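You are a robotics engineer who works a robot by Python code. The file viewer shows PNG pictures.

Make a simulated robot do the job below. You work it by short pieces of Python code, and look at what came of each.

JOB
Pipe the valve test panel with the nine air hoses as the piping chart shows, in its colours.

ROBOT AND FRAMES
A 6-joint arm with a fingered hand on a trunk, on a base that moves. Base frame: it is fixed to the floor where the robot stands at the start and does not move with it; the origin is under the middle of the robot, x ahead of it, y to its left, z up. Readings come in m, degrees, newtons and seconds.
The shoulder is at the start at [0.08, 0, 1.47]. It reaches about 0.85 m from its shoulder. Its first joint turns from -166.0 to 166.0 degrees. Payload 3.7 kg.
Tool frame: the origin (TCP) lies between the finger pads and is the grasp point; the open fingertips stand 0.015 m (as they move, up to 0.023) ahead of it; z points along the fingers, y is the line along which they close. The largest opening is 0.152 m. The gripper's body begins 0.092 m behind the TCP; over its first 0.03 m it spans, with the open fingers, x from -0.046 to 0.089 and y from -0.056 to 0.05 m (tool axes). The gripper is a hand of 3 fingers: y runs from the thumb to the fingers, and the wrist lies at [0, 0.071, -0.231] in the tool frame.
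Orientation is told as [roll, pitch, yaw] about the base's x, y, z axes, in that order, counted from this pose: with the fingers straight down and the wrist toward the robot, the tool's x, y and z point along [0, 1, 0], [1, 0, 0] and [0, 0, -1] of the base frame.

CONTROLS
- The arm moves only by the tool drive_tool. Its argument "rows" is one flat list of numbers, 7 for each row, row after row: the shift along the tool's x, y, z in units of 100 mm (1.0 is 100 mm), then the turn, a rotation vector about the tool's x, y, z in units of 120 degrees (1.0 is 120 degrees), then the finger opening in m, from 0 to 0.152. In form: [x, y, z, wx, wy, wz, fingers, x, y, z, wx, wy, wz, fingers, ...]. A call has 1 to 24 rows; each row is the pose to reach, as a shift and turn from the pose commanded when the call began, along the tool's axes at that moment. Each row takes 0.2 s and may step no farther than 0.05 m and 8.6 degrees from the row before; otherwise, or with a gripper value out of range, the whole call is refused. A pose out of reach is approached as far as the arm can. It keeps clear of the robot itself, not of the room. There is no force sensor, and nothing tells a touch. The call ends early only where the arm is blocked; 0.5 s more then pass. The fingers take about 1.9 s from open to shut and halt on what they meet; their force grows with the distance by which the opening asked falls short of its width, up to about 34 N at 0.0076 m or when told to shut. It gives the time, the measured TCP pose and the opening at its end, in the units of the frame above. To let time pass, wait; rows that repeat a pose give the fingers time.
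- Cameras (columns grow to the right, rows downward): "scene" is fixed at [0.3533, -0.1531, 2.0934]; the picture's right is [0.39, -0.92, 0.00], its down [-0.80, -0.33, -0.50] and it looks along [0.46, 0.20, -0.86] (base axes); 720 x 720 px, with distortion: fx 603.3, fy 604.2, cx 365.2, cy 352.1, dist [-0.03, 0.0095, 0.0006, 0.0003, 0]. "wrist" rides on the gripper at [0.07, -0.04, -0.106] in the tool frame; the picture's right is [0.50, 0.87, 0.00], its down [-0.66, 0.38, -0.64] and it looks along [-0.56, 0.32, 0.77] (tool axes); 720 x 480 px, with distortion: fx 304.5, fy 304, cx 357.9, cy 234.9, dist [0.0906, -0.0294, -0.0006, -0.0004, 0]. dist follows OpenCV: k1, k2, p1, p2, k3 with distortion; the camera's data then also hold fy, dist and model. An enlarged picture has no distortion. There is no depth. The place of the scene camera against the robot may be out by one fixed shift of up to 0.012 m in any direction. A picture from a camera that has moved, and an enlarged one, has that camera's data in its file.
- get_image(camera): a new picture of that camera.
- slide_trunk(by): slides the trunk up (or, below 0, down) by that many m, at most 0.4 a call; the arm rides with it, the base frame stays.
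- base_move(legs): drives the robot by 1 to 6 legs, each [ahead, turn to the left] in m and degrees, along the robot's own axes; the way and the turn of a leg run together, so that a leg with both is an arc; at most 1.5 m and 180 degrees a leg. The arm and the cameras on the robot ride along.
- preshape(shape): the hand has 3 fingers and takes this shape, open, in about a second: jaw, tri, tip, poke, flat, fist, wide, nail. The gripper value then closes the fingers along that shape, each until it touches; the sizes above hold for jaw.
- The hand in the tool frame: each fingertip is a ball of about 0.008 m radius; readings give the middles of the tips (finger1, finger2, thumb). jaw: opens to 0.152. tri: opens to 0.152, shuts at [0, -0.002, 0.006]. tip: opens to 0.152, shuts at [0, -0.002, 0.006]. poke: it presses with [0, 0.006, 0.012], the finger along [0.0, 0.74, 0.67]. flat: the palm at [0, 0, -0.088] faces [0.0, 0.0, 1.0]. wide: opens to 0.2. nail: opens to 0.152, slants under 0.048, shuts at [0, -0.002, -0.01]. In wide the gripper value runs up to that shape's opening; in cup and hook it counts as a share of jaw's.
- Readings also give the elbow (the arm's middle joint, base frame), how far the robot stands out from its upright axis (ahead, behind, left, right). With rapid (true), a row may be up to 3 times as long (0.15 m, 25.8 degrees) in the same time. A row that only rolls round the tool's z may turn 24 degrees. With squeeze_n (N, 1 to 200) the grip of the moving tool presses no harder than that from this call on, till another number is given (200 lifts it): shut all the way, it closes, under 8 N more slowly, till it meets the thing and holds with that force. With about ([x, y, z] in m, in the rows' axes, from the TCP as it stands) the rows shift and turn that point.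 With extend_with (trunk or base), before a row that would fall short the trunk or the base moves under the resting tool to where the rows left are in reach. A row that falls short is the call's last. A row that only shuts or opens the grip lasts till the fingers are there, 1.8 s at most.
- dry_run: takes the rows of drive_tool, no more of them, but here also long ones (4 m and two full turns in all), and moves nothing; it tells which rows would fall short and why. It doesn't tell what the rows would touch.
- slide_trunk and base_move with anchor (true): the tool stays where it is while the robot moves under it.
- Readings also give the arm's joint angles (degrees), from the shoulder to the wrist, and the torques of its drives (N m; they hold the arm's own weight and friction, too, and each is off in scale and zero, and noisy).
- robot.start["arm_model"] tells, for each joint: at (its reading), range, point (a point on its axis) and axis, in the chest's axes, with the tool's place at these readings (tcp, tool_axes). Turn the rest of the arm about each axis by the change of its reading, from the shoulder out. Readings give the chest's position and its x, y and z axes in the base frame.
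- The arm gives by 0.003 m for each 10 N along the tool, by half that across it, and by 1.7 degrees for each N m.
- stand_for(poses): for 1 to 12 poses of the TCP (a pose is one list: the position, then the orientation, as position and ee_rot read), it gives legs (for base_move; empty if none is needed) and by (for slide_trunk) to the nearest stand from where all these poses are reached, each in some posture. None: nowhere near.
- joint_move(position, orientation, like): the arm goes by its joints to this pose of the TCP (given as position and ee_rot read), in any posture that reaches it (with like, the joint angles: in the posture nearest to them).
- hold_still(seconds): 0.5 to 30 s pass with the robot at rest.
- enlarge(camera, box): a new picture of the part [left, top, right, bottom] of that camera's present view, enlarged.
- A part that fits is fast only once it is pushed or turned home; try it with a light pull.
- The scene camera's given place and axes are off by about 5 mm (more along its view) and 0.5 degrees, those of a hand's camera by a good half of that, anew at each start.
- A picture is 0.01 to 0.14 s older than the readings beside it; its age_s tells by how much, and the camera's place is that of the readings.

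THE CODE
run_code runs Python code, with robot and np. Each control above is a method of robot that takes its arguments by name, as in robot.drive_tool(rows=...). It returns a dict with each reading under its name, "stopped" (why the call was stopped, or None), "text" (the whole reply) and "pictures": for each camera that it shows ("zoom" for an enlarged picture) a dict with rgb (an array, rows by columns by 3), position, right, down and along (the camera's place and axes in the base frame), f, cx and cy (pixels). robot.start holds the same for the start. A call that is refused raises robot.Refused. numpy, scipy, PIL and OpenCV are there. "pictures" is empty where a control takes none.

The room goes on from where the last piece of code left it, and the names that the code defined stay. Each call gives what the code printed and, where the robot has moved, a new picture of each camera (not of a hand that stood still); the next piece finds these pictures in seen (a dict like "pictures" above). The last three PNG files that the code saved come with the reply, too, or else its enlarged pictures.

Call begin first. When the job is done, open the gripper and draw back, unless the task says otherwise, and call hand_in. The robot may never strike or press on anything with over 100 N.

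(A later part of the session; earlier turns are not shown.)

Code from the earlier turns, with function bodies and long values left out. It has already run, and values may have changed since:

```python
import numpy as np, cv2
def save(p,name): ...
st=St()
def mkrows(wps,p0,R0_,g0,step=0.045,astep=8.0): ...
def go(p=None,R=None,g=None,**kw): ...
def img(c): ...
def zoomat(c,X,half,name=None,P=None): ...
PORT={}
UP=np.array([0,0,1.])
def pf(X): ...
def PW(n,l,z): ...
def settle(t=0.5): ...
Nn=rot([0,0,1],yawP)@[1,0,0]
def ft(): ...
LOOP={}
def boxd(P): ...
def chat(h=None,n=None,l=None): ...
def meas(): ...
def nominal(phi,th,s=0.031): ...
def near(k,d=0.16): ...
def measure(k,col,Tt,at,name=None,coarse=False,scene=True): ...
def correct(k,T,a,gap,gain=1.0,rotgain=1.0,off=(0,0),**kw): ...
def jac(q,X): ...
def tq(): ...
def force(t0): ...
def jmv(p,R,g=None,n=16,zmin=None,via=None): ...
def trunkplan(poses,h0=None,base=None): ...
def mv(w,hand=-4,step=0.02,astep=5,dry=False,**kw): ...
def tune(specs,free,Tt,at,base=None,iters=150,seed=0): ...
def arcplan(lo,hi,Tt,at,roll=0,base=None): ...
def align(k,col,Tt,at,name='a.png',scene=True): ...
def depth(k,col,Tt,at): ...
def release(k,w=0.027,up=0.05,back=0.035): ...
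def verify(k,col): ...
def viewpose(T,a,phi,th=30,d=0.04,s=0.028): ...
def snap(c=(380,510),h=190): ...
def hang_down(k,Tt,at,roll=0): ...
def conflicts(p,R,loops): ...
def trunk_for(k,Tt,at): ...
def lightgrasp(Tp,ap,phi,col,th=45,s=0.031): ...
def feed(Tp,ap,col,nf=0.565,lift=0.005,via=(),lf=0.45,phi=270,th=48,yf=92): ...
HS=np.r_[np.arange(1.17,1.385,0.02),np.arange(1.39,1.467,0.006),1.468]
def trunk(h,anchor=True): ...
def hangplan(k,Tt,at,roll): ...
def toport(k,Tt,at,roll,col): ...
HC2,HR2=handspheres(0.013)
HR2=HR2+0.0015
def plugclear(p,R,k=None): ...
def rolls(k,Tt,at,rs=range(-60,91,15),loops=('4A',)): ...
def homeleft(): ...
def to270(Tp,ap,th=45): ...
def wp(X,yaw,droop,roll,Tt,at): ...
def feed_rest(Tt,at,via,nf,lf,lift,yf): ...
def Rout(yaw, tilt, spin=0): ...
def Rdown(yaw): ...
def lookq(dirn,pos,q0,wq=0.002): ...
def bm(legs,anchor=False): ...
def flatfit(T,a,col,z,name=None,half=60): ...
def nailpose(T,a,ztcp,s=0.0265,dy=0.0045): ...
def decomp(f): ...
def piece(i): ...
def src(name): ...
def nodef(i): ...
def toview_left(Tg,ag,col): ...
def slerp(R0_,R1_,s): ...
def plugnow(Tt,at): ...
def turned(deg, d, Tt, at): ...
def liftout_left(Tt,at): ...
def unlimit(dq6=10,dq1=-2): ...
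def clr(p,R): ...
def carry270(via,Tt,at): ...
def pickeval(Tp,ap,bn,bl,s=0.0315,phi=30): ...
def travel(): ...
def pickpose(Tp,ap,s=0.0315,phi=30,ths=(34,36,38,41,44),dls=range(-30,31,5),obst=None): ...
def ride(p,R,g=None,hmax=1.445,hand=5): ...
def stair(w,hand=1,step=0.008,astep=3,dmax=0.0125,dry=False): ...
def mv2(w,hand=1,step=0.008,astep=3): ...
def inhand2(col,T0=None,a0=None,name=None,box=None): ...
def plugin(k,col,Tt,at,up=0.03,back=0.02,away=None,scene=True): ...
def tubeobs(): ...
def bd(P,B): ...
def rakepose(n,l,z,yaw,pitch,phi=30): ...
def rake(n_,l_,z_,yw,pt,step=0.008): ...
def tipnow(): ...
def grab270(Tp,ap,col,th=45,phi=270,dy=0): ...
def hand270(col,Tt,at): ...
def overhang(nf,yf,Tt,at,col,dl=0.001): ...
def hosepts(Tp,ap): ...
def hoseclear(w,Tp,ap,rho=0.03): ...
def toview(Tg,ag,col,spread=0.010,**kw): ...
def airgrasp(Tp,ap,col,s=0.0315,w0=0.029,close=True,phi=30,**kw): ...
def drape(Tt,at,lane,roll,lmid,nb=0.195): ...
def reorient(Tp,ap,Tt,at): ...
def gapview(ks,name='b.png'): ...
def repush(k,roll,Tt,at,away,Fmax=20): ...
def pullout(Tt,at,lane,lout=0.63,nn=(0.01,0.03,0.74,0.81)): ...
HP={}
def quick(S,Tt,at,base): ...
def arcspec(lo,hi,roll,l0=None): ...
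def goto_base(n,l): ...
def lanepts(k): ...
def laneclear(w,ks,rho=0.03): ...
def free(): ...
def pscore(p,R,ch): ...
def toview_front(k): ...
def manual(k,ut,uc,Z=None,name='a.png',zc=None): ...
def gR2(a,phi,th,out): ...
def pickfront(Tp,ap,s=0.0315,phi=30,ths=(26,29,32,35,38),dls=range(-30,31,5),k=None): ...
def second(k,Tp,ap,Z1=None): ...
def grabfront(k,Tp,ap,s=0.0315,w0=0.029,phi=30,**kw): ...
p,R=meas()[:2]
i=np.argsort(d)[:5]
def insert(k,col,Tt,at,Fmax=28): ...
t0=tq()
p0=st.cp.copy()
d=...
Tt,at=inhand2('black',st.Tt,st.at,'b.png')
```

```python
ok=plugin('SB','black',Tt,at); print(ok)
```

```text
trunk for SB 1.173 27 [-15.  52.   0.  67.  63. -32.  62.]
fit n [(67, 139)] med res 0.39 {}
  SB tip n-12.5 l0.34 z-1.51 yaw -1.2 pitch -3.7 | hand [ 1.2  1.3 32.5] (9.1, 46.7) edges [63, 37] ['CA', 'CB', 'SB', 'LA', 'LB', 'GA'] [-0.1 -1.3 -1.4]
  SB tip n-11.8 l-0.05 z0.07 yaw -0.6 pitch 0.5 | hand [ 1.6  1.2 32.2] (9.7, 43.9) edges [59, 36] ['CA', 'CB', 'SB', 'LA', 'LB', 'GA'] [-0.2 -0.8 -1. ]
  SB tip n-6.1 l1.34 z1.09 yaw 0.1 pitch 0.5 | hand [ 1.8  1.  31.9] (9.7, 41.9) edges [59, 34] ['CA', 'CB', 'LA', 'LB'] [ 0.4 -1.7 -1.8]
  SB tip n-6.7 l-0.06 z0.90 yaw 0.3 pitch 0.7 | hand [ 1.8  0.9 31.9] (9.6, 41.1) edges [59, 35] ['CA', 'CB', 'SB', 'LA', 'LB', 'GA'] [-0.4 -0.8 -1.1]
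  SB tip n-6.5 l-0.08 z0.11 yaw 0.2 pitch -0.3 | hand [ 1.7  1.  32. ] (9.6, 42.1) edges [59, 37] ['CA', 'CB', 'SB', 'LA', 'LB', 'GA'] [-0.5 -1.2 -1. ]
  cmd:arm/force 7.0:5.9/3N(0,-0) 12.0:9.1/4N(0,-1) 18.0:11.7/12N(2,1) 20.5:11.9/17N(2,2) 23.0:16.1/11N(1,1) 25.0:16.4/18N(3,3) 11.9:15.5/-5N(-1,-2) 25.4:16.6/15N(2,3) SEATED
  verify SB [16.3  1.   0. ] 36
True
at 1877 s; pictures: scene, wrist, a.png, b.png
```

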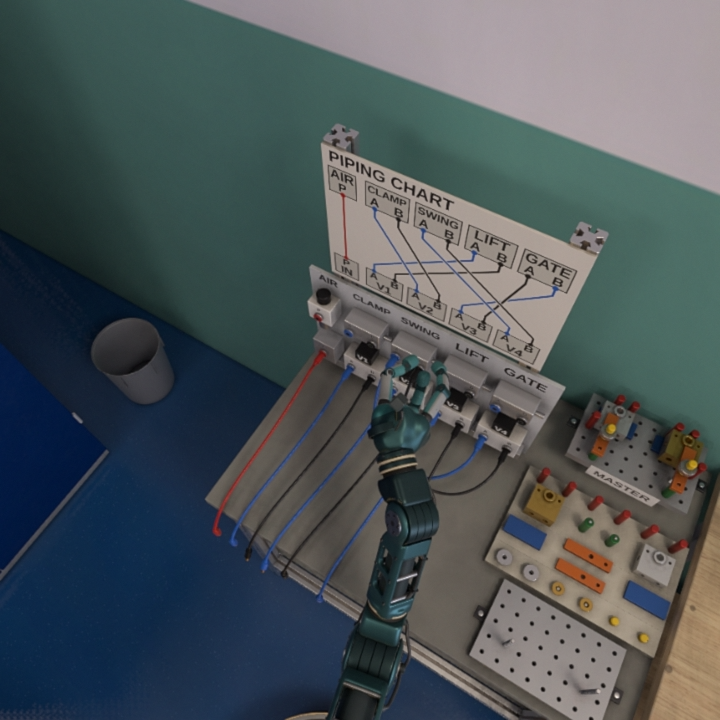

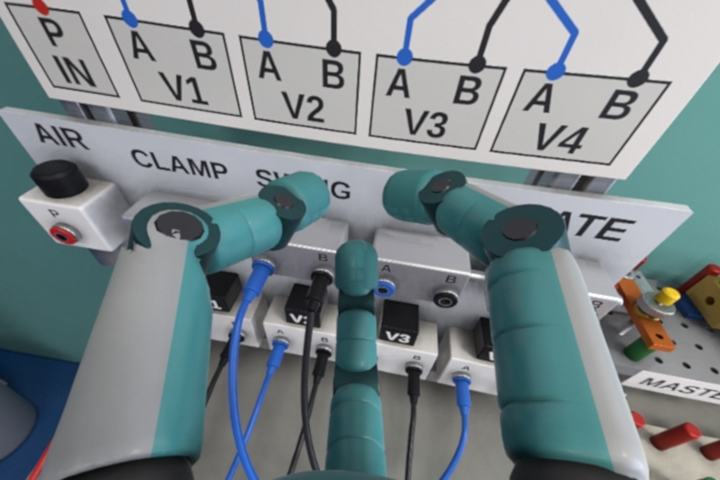

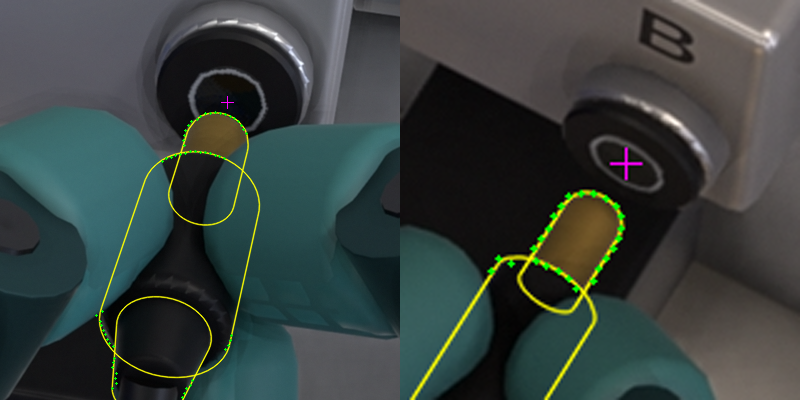

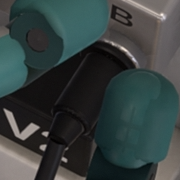

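```python
for n in ['goto_base','travel','toview_front','second','pickfront','grabfront','manual']: src(n)
T0,a0=nominal(24,16,0.031)
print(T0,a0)
for base in [(0.06,0.21),(0.06,0.16),(0.06,0.10),(0.10,0.12),(0.14,0.12)]:
    S,F=arcspec('1B','LB',52)
    print(base,quick(S,Tt,at,base))
print(np.array(S).round(3))
```

```text
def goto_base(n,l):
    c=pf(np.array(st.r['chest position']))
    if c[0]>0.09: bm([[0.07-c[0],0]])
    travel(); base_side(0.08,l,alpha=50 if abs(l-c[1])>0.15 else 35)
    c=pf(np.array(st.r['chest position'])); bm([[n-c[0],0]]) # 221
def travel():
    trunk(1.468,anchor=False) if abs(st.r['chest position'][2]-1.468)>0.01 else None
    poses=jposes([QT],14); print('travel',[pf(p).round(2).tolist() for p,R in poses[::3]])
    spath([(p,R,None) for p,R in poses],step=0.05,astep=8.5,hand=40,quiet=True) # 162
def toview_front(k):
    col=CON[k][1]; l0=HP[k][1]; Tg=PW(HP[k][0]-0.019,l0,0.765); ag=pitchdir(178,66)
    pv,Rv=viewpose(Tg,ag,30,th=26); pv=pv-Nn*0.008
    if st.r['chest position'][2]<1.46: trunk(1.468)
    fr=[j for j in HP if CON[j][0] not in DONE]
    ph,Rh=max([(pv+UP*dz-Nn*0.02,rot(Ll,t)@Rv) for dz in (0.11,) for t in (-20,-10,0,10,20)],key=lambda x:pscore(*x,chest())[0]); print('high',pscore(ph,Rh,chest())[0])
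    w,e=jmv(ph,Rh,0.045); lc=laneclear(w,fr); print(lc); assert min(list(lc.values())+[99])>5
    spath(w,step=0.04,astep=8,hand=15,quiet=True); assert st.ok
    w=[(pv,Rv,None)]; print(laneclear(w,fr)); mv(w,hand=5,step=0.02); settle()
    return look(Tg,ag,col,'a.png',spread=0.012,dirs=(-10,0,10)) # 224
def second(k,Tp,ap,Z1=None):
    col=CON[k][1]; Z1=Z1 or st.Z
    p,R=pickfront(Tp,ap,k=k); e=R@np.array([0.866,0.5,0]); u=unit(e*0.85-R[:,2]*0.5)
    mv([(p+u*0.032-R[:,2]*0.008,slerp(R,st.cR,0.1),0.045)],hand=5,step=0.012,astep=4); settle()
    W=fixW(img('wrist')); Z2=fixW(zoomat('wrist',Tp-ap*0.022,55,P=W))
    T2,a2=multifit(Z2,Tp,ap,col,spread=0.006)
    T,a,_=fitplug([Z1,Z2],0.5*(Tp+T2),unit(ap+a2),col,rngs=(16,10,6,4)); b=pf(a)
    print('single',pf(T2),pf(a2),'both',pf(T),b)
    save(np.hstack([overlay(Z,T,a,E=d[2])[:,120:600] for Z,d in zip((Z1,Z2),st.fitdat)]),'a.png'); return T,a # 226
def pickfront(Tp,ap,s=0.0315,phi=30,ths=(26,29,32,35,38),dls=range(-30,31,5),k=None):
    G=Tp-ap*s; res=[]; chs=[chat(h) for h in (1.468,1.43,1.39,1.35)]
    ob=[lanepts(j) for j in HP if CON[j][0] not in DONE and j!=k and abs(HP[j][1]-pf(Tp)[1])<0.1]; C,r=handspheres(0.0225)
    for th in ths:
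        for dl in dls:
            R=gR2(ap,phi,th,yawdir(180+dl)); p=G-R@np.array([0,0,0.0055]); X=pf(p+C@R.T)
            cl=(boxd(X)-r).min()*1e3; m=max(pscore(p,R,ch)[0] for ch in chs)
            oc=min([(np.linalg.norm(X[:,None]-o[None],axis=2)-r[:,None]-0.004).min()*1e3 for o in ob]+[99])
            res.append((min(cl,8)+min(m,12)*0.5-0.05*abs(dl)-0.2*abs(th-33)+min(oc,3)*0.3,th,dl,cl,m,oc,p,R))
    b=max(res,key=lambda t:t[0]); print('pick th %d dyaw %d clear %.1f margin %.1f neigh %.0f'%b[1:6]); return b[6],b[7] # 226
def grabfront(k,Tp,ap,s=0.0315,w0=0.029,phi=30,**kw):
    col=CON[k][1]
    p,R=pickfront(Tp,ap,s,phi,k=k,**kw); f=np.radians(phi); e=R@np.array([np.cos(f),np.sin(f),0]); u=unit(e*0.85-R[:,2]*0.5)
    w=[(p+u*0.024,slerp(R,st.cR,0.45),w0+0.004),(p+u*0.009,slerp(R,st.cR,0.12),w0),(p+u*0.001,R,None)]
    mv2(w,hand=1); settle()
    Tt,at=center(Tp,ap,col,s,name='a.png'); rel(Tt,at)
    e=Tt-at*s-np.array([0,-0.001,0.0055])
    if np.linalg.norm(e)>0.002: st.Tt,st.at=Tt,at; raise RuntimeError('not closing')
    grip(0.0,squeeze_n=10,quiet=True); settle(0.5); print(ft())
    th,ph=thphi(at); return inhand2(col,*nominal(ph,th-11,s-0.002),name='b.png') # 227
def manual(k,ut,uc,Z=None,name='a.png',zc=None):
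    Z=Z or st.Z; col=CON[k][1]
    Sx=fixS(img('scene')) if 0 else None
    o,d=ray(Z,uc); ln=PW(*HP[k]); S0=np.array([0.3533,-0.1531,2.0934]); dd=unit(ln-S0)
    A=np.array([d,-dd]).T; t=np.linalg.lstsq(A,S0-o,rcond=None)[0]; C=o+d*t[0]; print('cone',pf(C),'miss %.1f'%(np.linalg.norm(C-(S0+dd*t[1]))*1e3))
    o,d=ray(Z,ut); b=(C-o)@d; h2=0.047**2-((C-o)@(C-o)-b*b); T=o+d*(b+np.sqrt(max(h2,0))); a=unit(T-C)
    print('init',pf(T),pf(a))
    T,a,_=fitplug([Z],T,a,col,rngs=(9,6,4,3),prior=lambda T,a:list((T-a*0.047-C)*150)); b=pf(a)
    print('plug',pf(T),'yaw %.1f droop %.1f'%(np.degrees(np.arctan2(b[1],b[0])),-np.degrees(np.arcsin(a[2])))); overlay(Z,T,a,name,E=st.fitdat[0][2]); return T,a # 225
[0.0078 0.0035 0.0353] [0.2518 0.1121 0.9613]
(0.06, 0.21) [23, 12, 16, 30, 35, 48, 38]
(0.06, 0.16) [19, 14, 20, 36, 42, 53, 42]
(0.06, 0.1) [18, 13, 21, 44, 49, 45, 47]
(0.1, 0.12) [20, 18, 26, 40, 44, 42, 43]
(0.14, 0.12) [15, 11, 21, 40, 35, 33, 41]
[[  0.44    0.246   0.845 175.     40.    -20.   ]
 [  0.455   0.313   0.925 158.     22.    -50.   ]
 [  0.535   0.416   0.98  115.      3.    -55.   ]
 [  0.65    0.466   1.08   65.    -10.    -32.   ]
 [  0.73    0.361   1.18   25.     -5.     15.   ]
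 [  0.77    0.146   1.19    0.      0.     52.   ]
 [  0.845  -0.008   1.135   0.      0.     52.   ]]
at 1877 s; pictures: none, as the robot has not moved
```

```python
T0,a0=nominal(24,13,0.031)
def kin(X,yaw,dr,rl,base,Tt=T0,at=a0,hs=(1.2,1.3,1.39,1.468)):
    p,R,_=wp(PW(*X),yaw,dr,rl,Tt,at); return max(pscore(p,R,chat(h,*base))[0] for h in hs)
rls=range(-180,180,20)
for base in [(0.06,0.21),(0.06,0.0),(0.14,0.21)]:
    print(base,'   ',' '.join('%4d'%r for r in rls))
    for X,yaw,dr in [((0.44,0.246,0.845),180,45),((0.45,0.19,0.90),-165,30),((0.455,0.13,0.925),-150,22),((0.49,0.05,0.96),-130,10),((0.535,-0.02,0.98),-110,3),((0.59,-0.05,1.04),-85,-5),((0.65,-0.07,1.08),-60,-10),((0.745,-0.04,1.15),-20,-5)]:
        print('%5d %4d        '%(yaw,dr),' '.join('%4d'%kin(X,yaw,dr,r,base) for r in rls))
print([ (j['range']) for j in robot.start['arm_model']['joints']] if 'joints' in robot.start['arm_model'] else robot.start['arm_model'])
```

```text
(0.06, 0.21)     -180 -160 -140 -120 -100  -80  -60  -40  -20    0   20   40   60   80  100  120  140  160
  180   45          -32  -25   -7    8   14    9    0   17   26   20    8   -7  -29  -29  -54  -59  -99  -40
 -165   30          -99  -99  -29  -27  -10    9    0    0   18   13    1   -1  -19  -28  -38  -99  -99  -99
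 -150   22          -99  -99  -99  -34  -34  -14    6    3    2   16    7    4   -5   -9  -18  -32  -99  -99
 -130   10          -99  -99  -99  -99  -30   -4  -10   11   13    8    9   21   16   17    8   -4  -21  -99
 -110    3          -99  -99  -99  -99  -25   -4   -2   18   26   25   27   19   37   29   17    2   -4  -16
  -85   -5            1   -9  -14  -11   -7    9   16   35   46   47   37   25   31   34   27   21   14    3
  -60  -10           16   19   14   14   19   29   43   52   46   36   29   20   17   -3    0   10   14   22
  -20   -5           33   45   50   53   49   52   51   49   48   49   50   50   53   43   33   14   -8   17
(0.06, 0.0)     -180 -160 -140 -120 -100  -80  -60  -40  -20    0   20   40   60   80  100  120  140  160
  180   45          -99   -1    9    7    1   13   25   19   12   10  -14  -34  -99  -99  -99  -99  -99  -99
 -165   30          -99  -99  -99   -7    3   -1    6   15   10  -10  -26  -25  -99  -99  -99  -99  -99  -99
 -150   22          -99  -99  -99  -99  -17    0   -6    5    7   -9  -10  -22  -25  -99  -99  -99  -99  -99
 -130   10          -99  -99  -99  -99  -99  -20  -24   -5   -5   -6    0   -1   -4  -10  -99  -99  -99  -99
 -110    3          -99  -99  -99  -99  -99  -24   -4   -3    8    8   10   19   16   18    9   -4  -99  -99
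  -85   -5          -22  -35  -38  -35  -30  -13    6   11   25   26   28   24   27   34   30   12    4   -5
  -60  -10            8   -2   -8  -11    0    6   24   34   47   45   33   27   25   27   29   21   18   11
  -20   -5           45   42   31   30   33   35   39   44   41   41   34   34   29   23   12    1   18   35
(0.14, 0.21)     -180 -160 -140 -120 -100  -80  -60  -40  -20    0   20   40   60   80  100  120  140  160
  180   45          -31   -3   -3   14   21    6    0   17   19   11    3   -3  -26  -29  -46  -49  -47  -40
 -165   30          -44  -35  -30   -8   -7   12    0   -1   12    8    4    0  -19  -23  -29  -36  -42  -45
 -150   22          -47  -41  -40  -36  -12   10    9    1   -3   12   10    5   -5   -7  -12  -20  -30  -39
 -130   10          -36  -48  -36  -38  -35  -10   12   14    8    6   11   20   13   10    0   -6   -9  -23
 -110    3          -19  -30  -33  -30  -26   -4   17   23   27   24   23   25   32   28   13    5   -7  -10
  -85   -5           -1   -2   -9  -10    5   12   20   31   36   29   22   21   22   20   25   20   10    6
  -60  -10           22   16   12   15   22   30   40   34   29   23   18   19   13   11  -12    9   13   18
  -20   -5           31   40   38   39   37   37   35   34   35   40   41   42   47   46   37   17   -6   17
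{'at': [0.01, 7.51, 0.0, 66.04, 0.01, -113.55, 0.03], 'range': [[-164.0, 164.0], [-66.0, 124.0], [0.0, 0.0], [2.0, 147.0], [-164.0, 164.0], [-115.0, 55.0], [-172.0, 172.0]], 'point': [[0.08, 0.0, 0.0983], [0.08, 0.0, 0.0001], [0.0934, 0.0, -0.1015], [0.1594, 0.0, -0.3337], [0.2298, 0.0, -0.3911], [0.4004, 0.0, -0.4415], [0.3554, 0.0, -0.4951]], 'axis': [[0.0, 0.0, -1.0], [-0.0001, -1.0, 0.0], [0.0, 0.0, 0.0], [-0.0001, -1.0, 0.0], [0.9591, -0.0001, -0.2832], [-0.0001, -1.0, -0.0001], [-0.6428, 0.0002, -0.7661]], 'slides': [False, False, False, False, False, False, False], 'tcp': [0.3297, 0.0, -0.672], 'tool_axes': [[0.0005, 1.0, -0.0002], [1.0, -0.0005, 0.0], [0.0, -0.0002, -1.0]]}
at 1877 s; pictures: none, as the robot has not moved
```

```python
for n in ['pscore','trunkplan','lookq','chat','hoseclear','conflicts','lanepts','loopfit']: 
    try: src(n)
    except Exception as e: print(n,e)
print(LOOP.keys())
```

```text
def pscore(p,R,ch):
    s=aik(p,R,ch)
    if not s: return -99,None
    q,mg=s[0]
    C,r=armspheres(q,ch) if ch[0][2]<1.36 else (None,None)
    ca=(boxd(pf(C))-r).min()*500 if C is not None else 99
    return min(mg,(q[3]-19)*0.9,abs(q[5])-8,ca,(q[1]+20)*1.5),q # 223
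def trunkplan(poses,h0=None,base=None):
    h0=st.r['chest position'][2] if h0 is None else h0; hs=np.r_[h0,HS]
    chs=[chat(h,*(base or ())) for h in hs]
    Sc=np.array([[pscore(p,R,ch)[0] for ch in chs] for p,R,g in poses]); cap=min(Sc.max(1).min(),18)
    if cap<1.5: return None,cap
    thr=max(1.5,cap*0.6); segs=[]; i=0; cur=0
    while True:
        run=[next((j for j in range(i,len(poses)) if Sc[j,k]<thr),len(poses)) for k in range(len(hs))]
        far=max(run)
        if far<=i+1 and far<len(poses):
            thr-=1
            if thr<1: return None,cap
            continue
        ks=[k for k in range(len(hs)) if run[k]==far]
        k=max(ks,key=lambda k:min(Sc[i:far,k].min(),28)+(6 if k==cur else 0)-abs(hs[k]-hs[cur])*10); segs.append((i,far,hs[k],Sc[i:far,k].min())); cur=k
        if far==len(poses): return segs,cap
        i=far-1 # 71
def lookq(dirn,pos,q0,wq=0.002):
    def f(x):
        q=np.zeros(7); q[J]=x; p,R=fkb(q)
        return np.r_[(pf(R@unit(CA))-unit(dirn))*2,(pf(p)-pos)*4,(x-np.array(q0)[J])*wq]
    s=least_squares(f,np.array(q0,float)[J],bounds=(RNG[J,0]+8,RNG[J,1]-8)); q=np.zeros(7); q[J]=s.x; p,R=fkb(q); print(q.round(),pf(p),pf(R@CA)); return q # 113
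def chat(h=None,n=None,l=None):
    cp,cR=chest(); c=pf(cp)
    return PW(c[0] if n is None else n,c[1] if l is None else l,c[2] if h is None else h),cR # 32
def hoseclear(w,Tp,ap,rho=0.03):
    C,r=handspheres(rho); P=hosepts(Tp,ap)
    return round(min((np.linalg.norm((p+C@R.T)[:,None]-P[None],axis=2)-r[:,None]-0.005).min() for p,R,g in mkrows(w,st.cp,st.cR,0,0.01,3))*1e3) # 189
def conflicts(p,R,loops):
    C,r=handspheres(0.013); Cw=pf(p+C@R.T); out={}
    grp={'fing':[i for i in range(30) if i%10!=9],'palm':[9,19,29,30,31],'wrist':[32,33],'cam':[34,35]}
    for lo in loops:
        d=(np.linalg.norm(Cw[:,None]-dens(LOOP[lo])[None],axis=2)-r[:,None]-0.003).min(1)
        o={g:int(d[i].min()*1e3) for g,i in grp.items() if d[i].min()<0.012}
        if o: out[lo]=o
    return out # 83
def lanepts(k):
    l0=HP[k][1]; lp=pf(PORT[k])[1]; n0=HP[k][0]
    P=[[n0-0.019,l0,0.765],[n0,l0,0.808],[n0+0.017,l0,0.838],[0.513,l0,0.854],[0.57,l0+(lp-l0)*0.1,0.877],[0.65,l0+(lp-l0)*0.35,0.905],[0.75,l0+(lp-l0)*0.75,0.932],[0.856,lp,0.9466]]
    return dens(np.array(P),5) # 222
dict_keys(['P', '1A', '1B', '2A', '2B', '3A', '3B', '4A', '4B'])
at 1877 s; pictures: none, as the robot has not moved
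```

```python
src('aik')
def arcright(lo,hi,roll,l0=None):
    lp=pf(PORT[lo])[1]; l1=pf(PORT[hi])[1]; l0=HP[lo][1] if l0 is None else l0
    S=[[0.465,l0,0.785,180,78,-8],[0.44,l0,0.845,182,45,-15],[0.452,0.5*(l0+lp)-0.06,0.91,-160,28,-10],[0.485,lp-0.14,0.96,-132,12,30],[0.535,lp-0.215,1.0,-110,3,50],[0.65,lp-0.265,1.10,-62,-10,20],[0.745,0.5*(lp-0.265+l1),1.16,-20,-5,35],[0.845,l1,1.135,0,0,roll]]
    F=[[0.005,0,0.005,0,6,10],[0,0,0,5,10,15],[.012,.02,.015,10,12,20],[.012,.02,.015,10,12,25],[.015,.015,.02,15,15,25],[.015,.015,.02,15,15,35],[.015,.02,.01,10,12,25],[0]*6]
    return S,F
def qtrace(w,base,h,n=0.06,a=15):
    for p,R,g in [w[0]]+mkrows(w,w[0][0],w[0][1],0,n,a):
        m,q=pscore(p,R,chat(h,*base)); print(pf(p).round(2),round(m),None if q is None else q.round(), clr(p,R))
S,F=arcright('1B','LB',52)
for base in [(0.06,0.21),(0.08,0.26)]:
    w=tune(S,F,T0,a0,base=base); qtrace(w,base,1.468)
```

```text
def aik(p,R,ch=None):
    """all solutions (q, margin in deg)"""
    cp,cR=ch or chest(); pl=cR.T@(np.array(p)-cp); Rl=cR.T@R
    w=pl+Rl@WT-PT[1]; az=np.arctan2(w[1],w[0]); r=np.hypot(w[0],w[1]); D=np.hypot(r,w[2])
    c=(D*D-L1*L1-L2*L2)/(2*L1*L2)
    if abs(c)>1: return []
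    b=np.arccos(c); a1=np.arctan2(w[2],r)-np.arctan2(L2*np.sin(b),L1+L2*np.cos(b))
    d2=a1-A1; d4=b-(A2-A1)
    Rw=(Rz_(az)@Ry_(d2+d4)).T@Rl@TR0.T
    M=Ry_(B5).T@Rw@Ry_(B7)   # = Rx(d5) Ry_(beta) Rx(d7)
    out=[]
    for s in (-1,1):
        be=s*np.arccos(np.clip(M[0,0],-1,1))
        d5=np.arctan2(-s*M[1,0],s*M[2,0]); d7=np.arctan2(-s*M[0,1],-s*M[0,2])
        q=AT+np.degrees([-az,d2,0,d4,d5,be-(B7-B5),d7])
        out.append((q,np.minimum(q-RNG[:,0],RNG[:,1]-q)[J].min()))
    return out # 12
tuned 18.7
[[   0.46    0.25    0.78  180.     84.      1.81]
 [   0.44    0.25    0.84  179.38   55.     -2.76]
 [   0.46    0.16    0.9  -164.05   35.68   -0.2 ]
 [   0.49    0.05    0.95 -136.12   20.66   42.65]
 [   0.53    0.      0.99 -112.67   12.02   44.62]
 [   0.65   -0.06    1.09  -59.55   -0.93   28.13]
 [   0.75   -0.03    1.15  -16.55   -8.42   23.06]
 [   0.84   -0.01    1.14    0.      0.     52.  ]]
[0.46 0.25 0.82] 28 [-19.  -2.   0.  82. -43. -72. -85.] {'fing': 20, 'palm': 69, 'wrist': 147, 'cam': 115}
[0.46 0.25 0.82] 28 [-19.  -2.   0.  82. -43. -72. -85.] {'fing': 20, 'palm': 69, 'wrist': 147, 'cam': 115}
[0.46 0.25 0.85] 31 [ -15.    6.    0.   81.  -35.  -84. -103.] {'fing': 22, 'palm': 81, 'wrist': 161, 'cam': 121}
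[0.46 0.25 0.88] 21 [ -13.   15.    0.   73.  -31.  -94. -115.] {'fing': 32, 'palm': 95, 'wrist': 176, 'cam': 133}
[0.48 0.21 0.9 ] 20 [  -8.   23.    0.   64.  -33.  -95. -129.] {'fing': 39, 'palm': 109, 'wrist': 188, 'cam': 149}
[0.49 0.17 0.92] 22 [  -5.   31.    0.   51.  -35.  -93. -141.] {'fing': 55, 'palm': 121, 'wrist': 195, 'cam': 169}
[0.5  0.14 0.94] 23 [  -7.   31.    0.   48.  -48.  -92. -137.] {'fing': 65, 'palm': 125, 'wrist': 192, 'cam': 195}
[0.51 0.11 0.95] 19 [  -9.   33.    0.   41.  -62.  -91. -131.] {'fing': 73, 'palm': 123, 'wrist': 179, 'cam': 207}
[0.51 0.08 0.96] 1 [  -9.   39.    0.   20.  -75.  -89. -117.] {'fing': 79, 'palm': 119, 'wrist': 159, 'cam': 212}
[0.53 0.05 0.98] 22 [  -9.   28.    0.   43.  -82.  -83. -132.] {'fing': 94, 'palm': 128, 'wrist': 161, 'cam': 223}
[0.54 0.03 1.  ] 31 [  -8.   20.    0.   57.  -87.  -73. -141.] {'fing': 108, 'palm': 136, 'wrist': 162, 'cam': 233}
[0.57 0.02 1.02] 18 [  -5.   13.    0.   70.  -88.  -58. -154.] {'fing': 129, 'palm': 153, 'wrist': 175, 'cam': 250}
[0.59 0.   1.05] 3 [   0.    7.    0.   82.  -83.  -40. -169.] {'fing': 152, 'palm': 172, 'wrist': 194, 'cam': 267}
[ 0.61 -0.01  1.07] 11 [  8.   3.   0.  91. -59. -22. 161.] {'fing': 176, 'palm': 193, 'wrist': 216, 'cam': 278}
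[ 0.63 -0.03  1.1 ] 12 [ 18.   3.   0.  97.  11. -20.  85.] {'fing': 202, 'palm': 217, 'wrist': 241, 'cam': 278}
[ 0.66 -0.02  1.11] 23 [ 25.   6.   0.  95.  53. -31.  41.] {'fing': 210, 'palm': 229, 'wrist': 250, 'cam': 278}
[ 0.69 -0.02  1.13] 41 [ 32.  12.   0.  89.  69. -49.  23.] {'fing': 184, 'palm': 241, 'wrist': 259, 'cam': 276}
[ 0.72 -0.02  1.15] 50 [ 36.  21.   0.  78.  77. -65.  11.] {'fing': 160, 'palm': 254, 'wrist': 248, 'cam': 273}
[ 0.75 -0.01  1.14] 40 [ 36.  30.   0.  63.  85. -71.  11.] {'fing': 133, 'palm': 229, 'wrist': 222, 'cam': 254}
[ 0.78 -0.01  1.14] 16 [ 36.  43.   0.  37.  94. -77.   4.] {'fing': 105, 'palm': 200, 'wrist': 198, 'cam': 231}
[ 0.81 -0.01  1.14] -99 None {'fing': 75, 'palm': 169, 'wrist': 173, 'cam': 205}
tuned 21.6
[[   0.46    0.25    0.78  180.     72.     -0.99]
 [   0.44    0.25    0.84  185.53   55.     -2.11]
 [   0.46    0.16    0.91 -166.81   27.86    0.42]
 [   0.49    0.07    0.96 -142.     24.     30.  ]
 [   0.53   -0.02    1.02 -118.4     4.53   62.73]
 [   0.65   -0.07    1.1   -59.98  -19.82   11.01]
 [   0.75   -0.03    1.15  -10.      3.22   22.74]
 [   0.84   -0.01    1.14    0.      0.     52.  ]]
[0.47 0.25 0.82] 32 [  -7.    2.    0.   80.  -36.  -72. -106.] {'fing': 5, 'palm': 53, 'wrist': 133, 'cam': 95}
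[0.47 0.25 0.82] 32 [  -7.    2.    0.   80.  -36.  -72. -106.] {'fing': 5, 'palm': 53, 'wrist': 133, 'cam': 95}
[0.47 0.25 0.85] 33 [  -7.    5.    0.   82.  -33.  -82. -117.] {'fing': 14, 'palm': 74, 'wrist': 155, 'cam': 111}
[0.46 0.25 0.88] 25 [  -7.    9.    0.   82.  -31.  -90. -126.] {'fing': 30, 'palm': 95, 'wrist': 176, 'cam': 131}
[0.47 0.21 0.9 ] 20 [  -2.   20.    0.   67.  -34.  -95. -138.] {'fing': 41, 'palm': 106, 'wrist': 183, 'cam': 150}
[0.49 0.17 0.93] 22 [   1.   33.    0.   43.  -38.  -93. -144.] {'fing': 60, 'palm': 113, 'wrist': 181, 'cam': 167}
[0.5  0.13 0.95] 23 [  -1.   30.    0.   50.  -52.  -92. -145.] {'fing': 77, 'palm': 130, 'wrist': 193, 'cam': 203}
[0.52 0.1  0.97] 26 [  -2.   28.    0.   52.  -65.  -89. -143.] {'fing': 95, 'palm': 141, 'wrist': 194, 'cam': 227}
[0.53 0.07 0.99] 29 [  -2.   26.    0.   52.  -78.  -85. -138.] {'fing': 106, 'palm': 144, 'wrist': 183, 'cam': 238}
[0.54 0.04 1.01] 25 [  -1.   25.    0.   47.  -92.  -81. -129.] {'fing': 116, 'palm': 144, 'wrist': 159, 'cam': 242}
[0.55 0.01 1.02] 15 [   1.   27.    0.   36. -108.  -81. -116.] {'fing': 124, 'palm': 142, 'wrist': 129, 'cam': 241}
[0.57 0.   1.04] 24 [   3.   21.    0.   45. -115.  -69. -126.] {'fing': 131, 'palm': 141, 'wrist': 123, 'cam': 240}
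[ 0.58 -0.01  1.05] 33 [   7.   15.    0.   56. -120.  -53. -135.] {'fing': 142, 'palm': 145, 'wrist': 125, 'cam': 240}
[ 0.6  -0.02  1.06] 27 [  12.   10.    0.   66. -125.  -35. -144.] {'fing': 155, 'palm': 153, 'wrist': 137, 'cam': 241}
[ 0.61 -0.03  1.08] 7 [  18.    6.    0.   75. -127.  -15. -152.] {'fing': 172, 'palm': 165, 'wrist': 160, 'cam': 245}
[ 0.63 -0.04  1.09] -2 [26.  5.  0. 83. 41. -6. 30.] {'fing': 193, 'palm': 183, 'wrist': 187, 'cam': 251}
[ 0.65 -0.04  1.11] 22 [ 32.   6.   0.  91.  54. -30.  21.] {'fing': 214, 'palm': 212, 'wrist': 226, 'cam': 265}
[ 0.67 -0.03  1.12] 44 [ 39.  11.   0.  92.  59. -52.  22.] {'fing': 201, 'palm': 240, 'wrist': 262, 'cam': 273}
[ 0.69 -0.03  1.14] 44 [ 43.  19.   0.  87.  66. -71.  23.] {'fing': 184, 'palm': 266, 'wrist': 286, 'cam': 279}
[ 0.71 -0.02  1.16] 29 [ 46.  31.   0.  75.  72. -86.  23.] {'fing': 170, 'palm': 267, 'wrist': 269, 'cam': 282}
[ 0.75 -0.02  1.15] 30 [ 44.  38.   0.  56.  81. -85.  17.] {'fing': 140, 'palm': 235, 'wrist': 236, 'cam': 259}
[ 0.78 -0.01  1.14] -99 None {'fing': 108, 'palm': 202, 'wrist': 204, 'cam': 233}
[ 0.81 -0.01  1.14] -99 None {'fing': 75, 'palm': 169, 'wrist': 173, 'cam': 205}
at 1877 s; pictures: none, as the robot has not moved
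```

```python
mv([(st.cp+UP*0.06-Nn*0.08,None,None)],step=0.025)
goto_base(0.062,0.16); print(pf(np.array(st.r['chest position'])))
Z=zoomat('scene',PW(0.68,0.1,0.95),190); save(Z['rgb'],'a.png')
```

```text
travel [[0.76, 0.04, 1.52], [0.77, -0.02, 1.42], [0.75, -0.07, 1.32], [0.7, -0.1, 1.21], [0.63, -0.13, 1.11]]
base [0.0792 0.1618 1.4631] [0.0986, 0.1465, -6.1] None tcp [0.6196 0.1778 1.0783]
base [0.0588 0.161  1.4626] [0.0823, 0.1523, -6.2] None tcp [0.5999 0.1776 1.0797]
[0.0588 0.161  1.4626]
at 1902 s; pictures: scene, wrist, a.png
```

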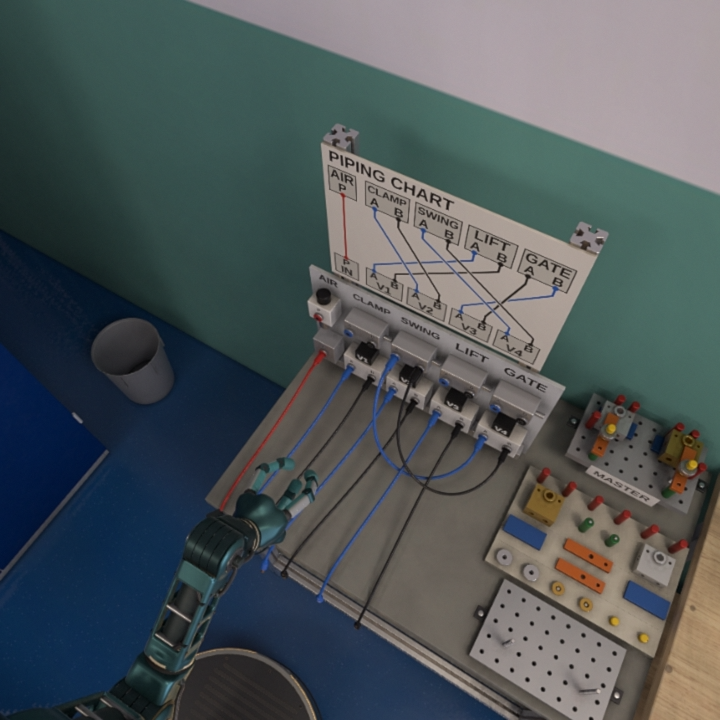

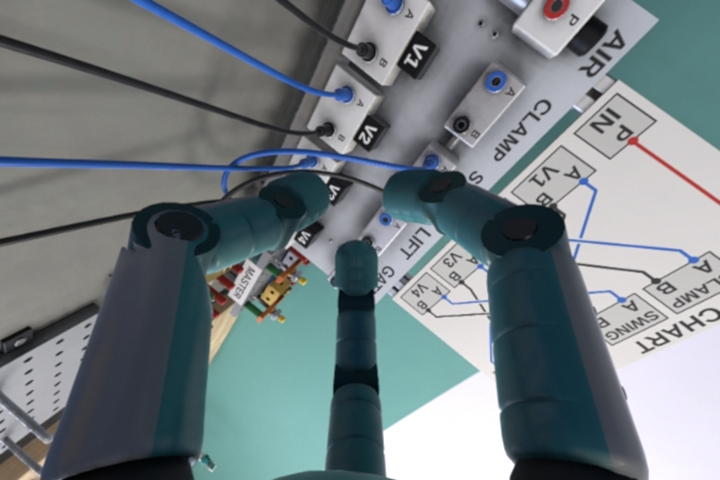

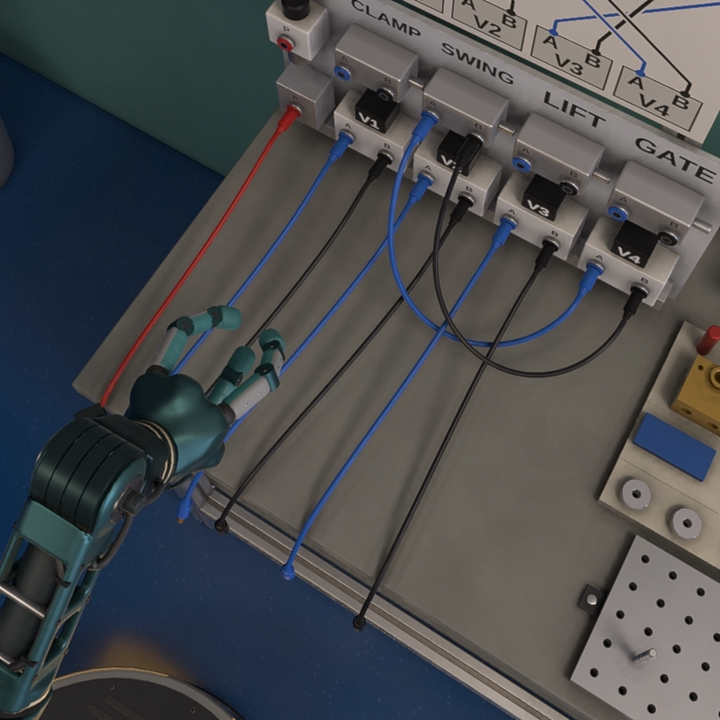

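```python
print(HP['1B']); Tp,ap=toview_front('1B')
```

```text
[0.4714 0.2461 0.808 ]
high 12.485963655957871
jmv {'m': 14.8, 'jump': 2.9, 'hand': 103.0, 'arm': 319.0, 'q': [-31.0, -12.0, 0.0, 118.0, -47.0, -97.0, -91.0], 'q5': 96.9} z [1.07 1.04 1.01 0.98 0.95 0.94] n [0.59 0.57 0.53 0.49 0.45 0.41]
{}
{'1B': 18, '2A': 16}
fit n [(130, 141)] med res 0.24 {}
plug [0.4684 0.2573 0.767 ] yaw 176.8 droop 64.6
at 1908 s; pictures: scene, wrist, a.png
```

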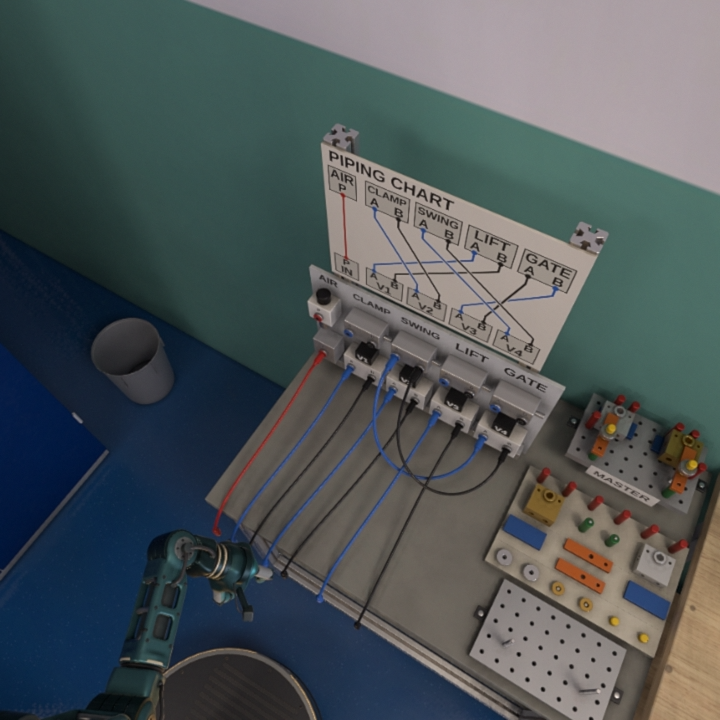

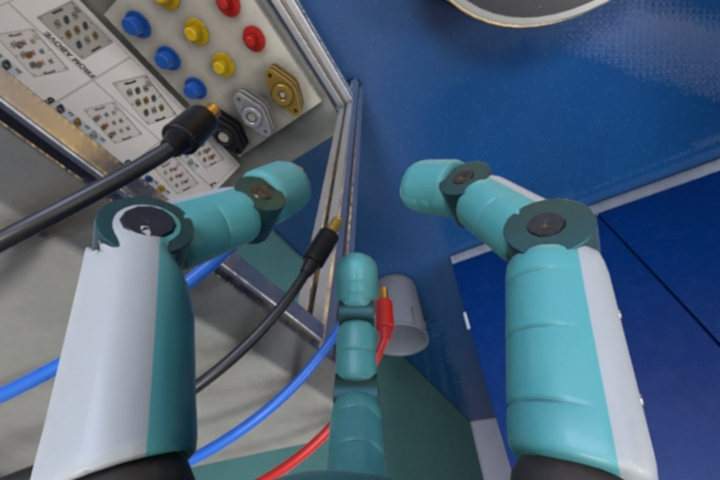

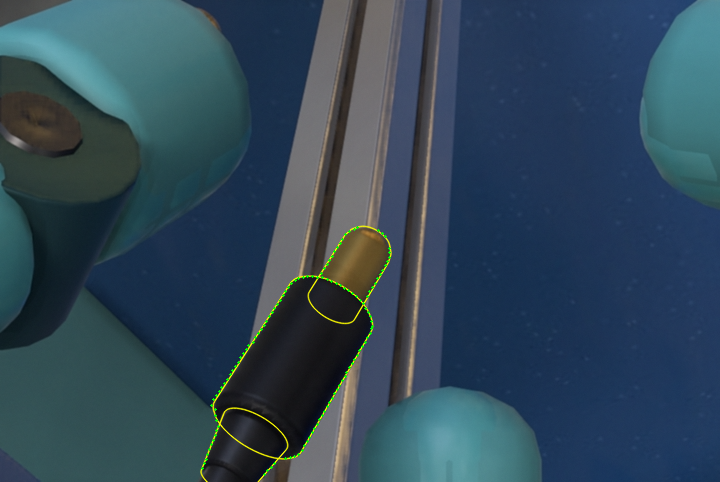

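```python
Tp,ap=second('1B',Tp,ap)
```

```text
pick th 38 dyaw 0 clear 5.2 margin 35.0 neigh -8
fit n [(137, 169)] med res 0.34 {}
fit n [(102, 138), (136, 168)] med res 0.48 {}
single [0.4671 0.2562 0.7677] [-0.3927  0.0436 -0.9186] both [0.4673 0.2564 0.7672] [-0.4028  0.039  -0.9145]
at 1910 s; pictures: scene, wrist, a.png
```

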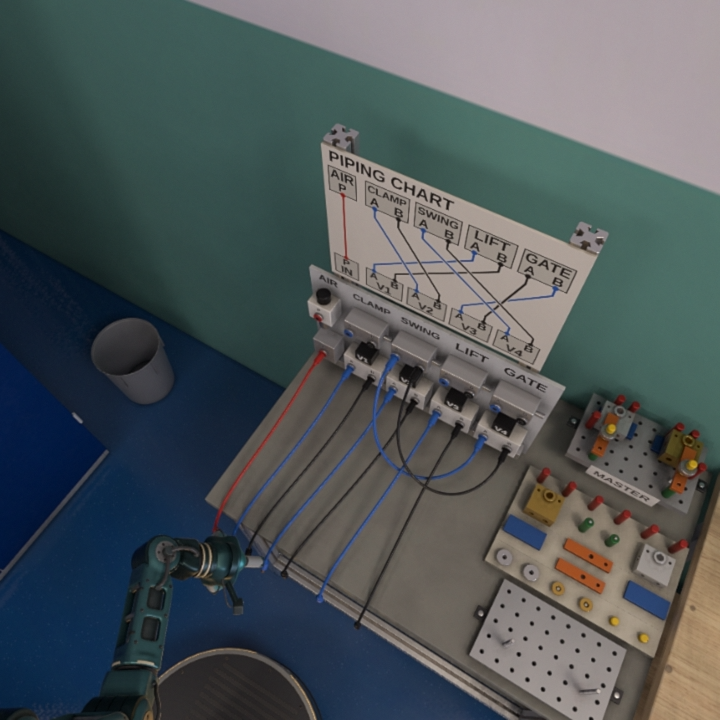

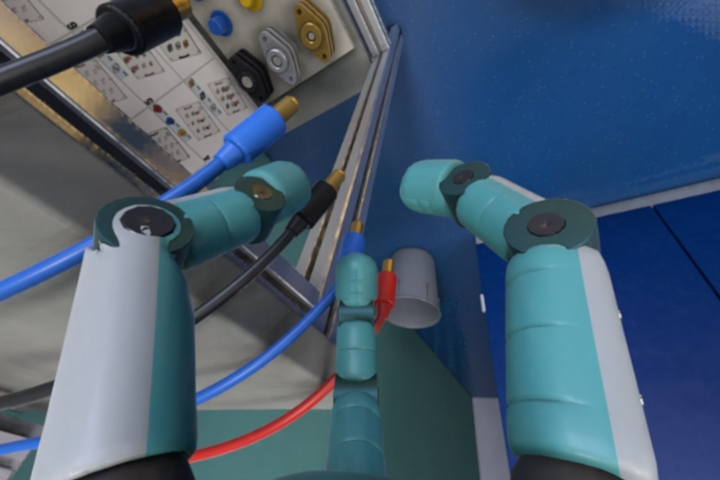

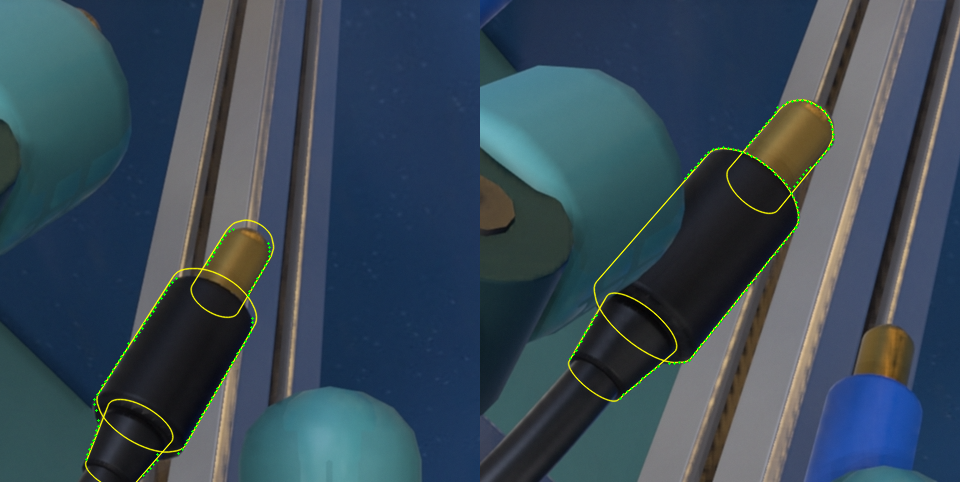

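```python
Tt,at=grabfront('1B',Tp,ap)
```

```text
pick th 38 dyaw 0 clear 7.6 margin 32.6 neigh -11
fit n [(127, 151)] med res 0.18 {}
  centre err [-0.2633 -1.0694 -1.9108] (38.0, 30.5) track [ 0.2493 -0.2997 -2.12  ]
fit n [(123, 148)] med res 0.18 {}
  centre err [ 0.1657 -0.0548 -0.6493] (37.9, 30.4) track [ 0.2603 -0.5271 -2.3234]
s 16.0 up 17.7 left 1.7 d 17.7 | s 36.9 up -6.6 left -22.6 d 23.6 | s 37.4 up -11.2 left 16.5 d 19.9
('rho', array([12.8, 12. , 15.9]), 'z', array([6.7, 5.7, 5.6]), 'w', 0.0114, 'h', array([-58.6, -52.6, -53.1]))
  T_t [ 9.9  5.3 35.4] (25.6, 27.9) [44, 53, 25, 53]
s 25.2 up 13.7 left 1.6 d 13.8 | s 34.5 up -1.8 left -10.3 d 10.5 | s 34.9 up -6.0 left 13.3 d 14.6
at 1918 s; pictures: scene, wrist, a.png, b.png
```

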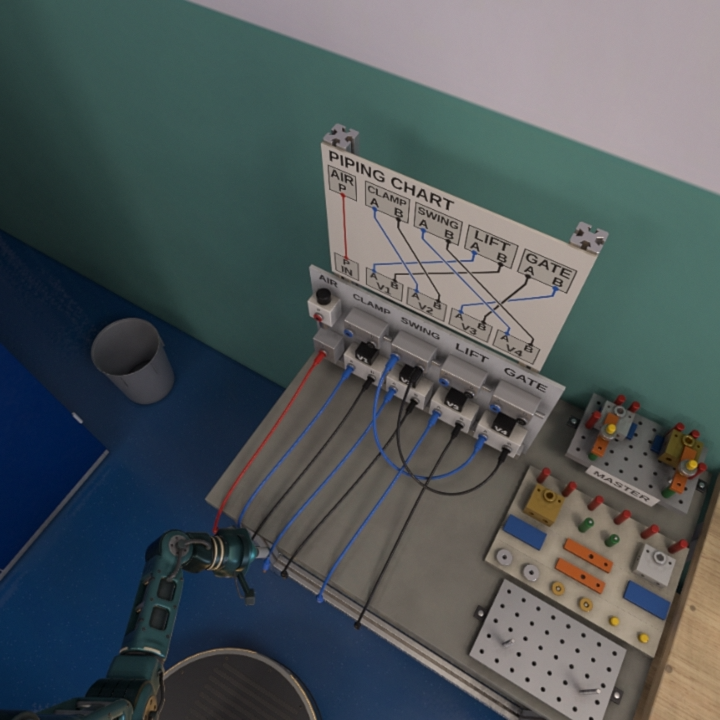

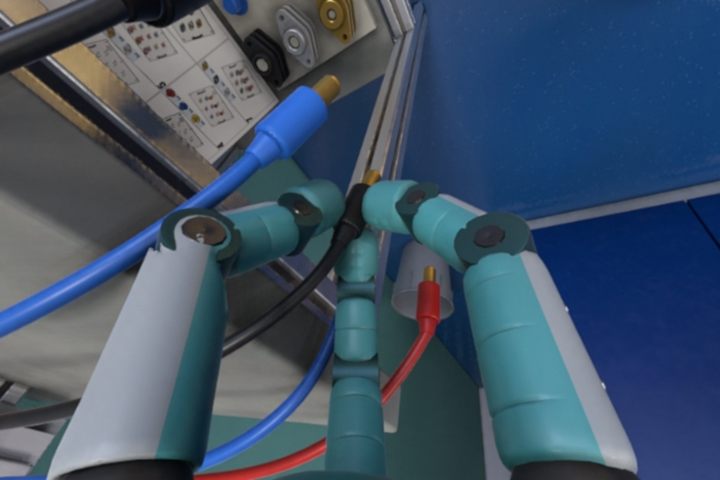

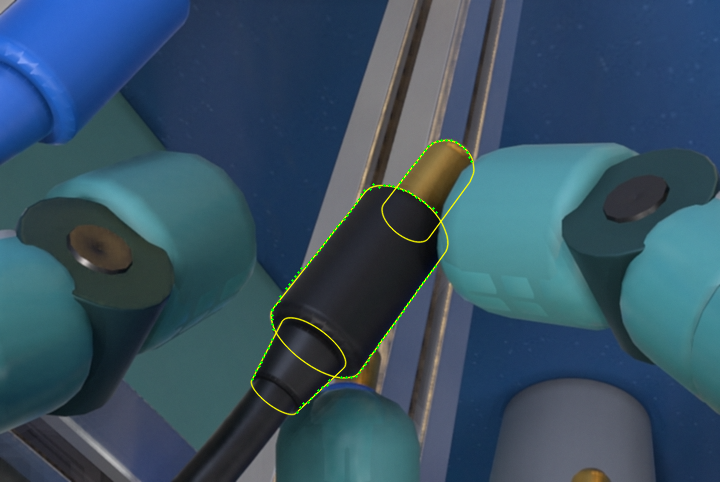

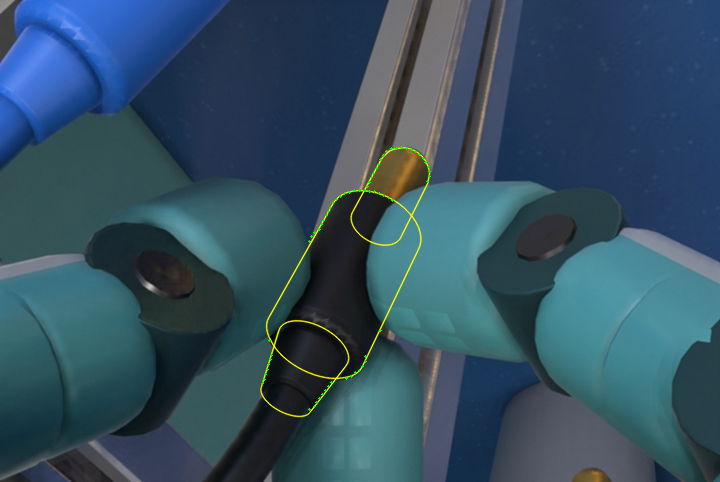

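```python
print(plugnow(Tt,at))
S,F=arcspec('1B','LB',52,l0=0.256)
S=[[0.45,0.256,0.79,178,68,-5]]+S; F=[[0.003,0,0.005,0,6,8]]+F
S[2][2]=0.94
w=tune(S,F,Tt,at,base=(0.07,0.161)); mv(w[:-1],dry=True)
for i in range(1,len(w)): print(i,laneclear(w[:i],['3B','3A','2B','2A','1A','P'],rho=0.014))
print([conflicts(p,R,('4A','4B')) for p,R,g in w])
print([round(max(pscore(p,R,chat(h))[0] for h in HS)) for p,R,g in w])
```

```text
(array([0.4757, 0.2554, 0.7663]), np.float64(172.52054640375297), np.float64(78.55681183500121))
tuned 21.8
[[  0.45   0.26   0.79 178.    71.5   -0.7 ]
 [  0.44   0.26   0.84 175.    46.67  -9.79]
 [  0.47   0.33   0.92 164.39  23.45 -54.77]
 [  0.54   0.42   1.   115.64  -4.78 -63.52]
 [  0.64   0.45   1.07  66.14  -9.81 -54.28]
 [  0.73   0.37   1.18  36.16 -20.     6.49]
 [  0.78   0.14   1.19   8.28  -1.64  50.08]
 [  0.84  -0.01   1.14   0.     0.    52.  ]]
mv: clear 19 cap 18.0 [(0, 66, 1.463, 20)]
1 {'2A': 3, '1A': -3}
2 {'2A': 3, '1A': -3}
3 {'2A': 3, '1A': -3}
4 {'2A': 3, '1A': -3}
5 {'2A': 3, '1A': -3}
6 {'2A': 3, '1A': -3}
7 {'2A': 3, '1A': -3}
[{}, {}, {}, {}, {}, {}, {}, {}]
[31, 21, 24, 31, 43, 30, 27, 27]
at 1918 s; pictures: none, as the robot has not moved
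```

```python
ims=[]
for i in range(4):
    mv([w[i]]); ims.append(snap((300,480),190))
    if i==1: save(img('wrist')['rgb'],'b.png')
save(np.vstack([np.hstack(ims[:2]),np.hstack(ims[2:])]),'a.png')
```

```text
at 1931 s; pictures: scene, wrist, b.png, a.png
```

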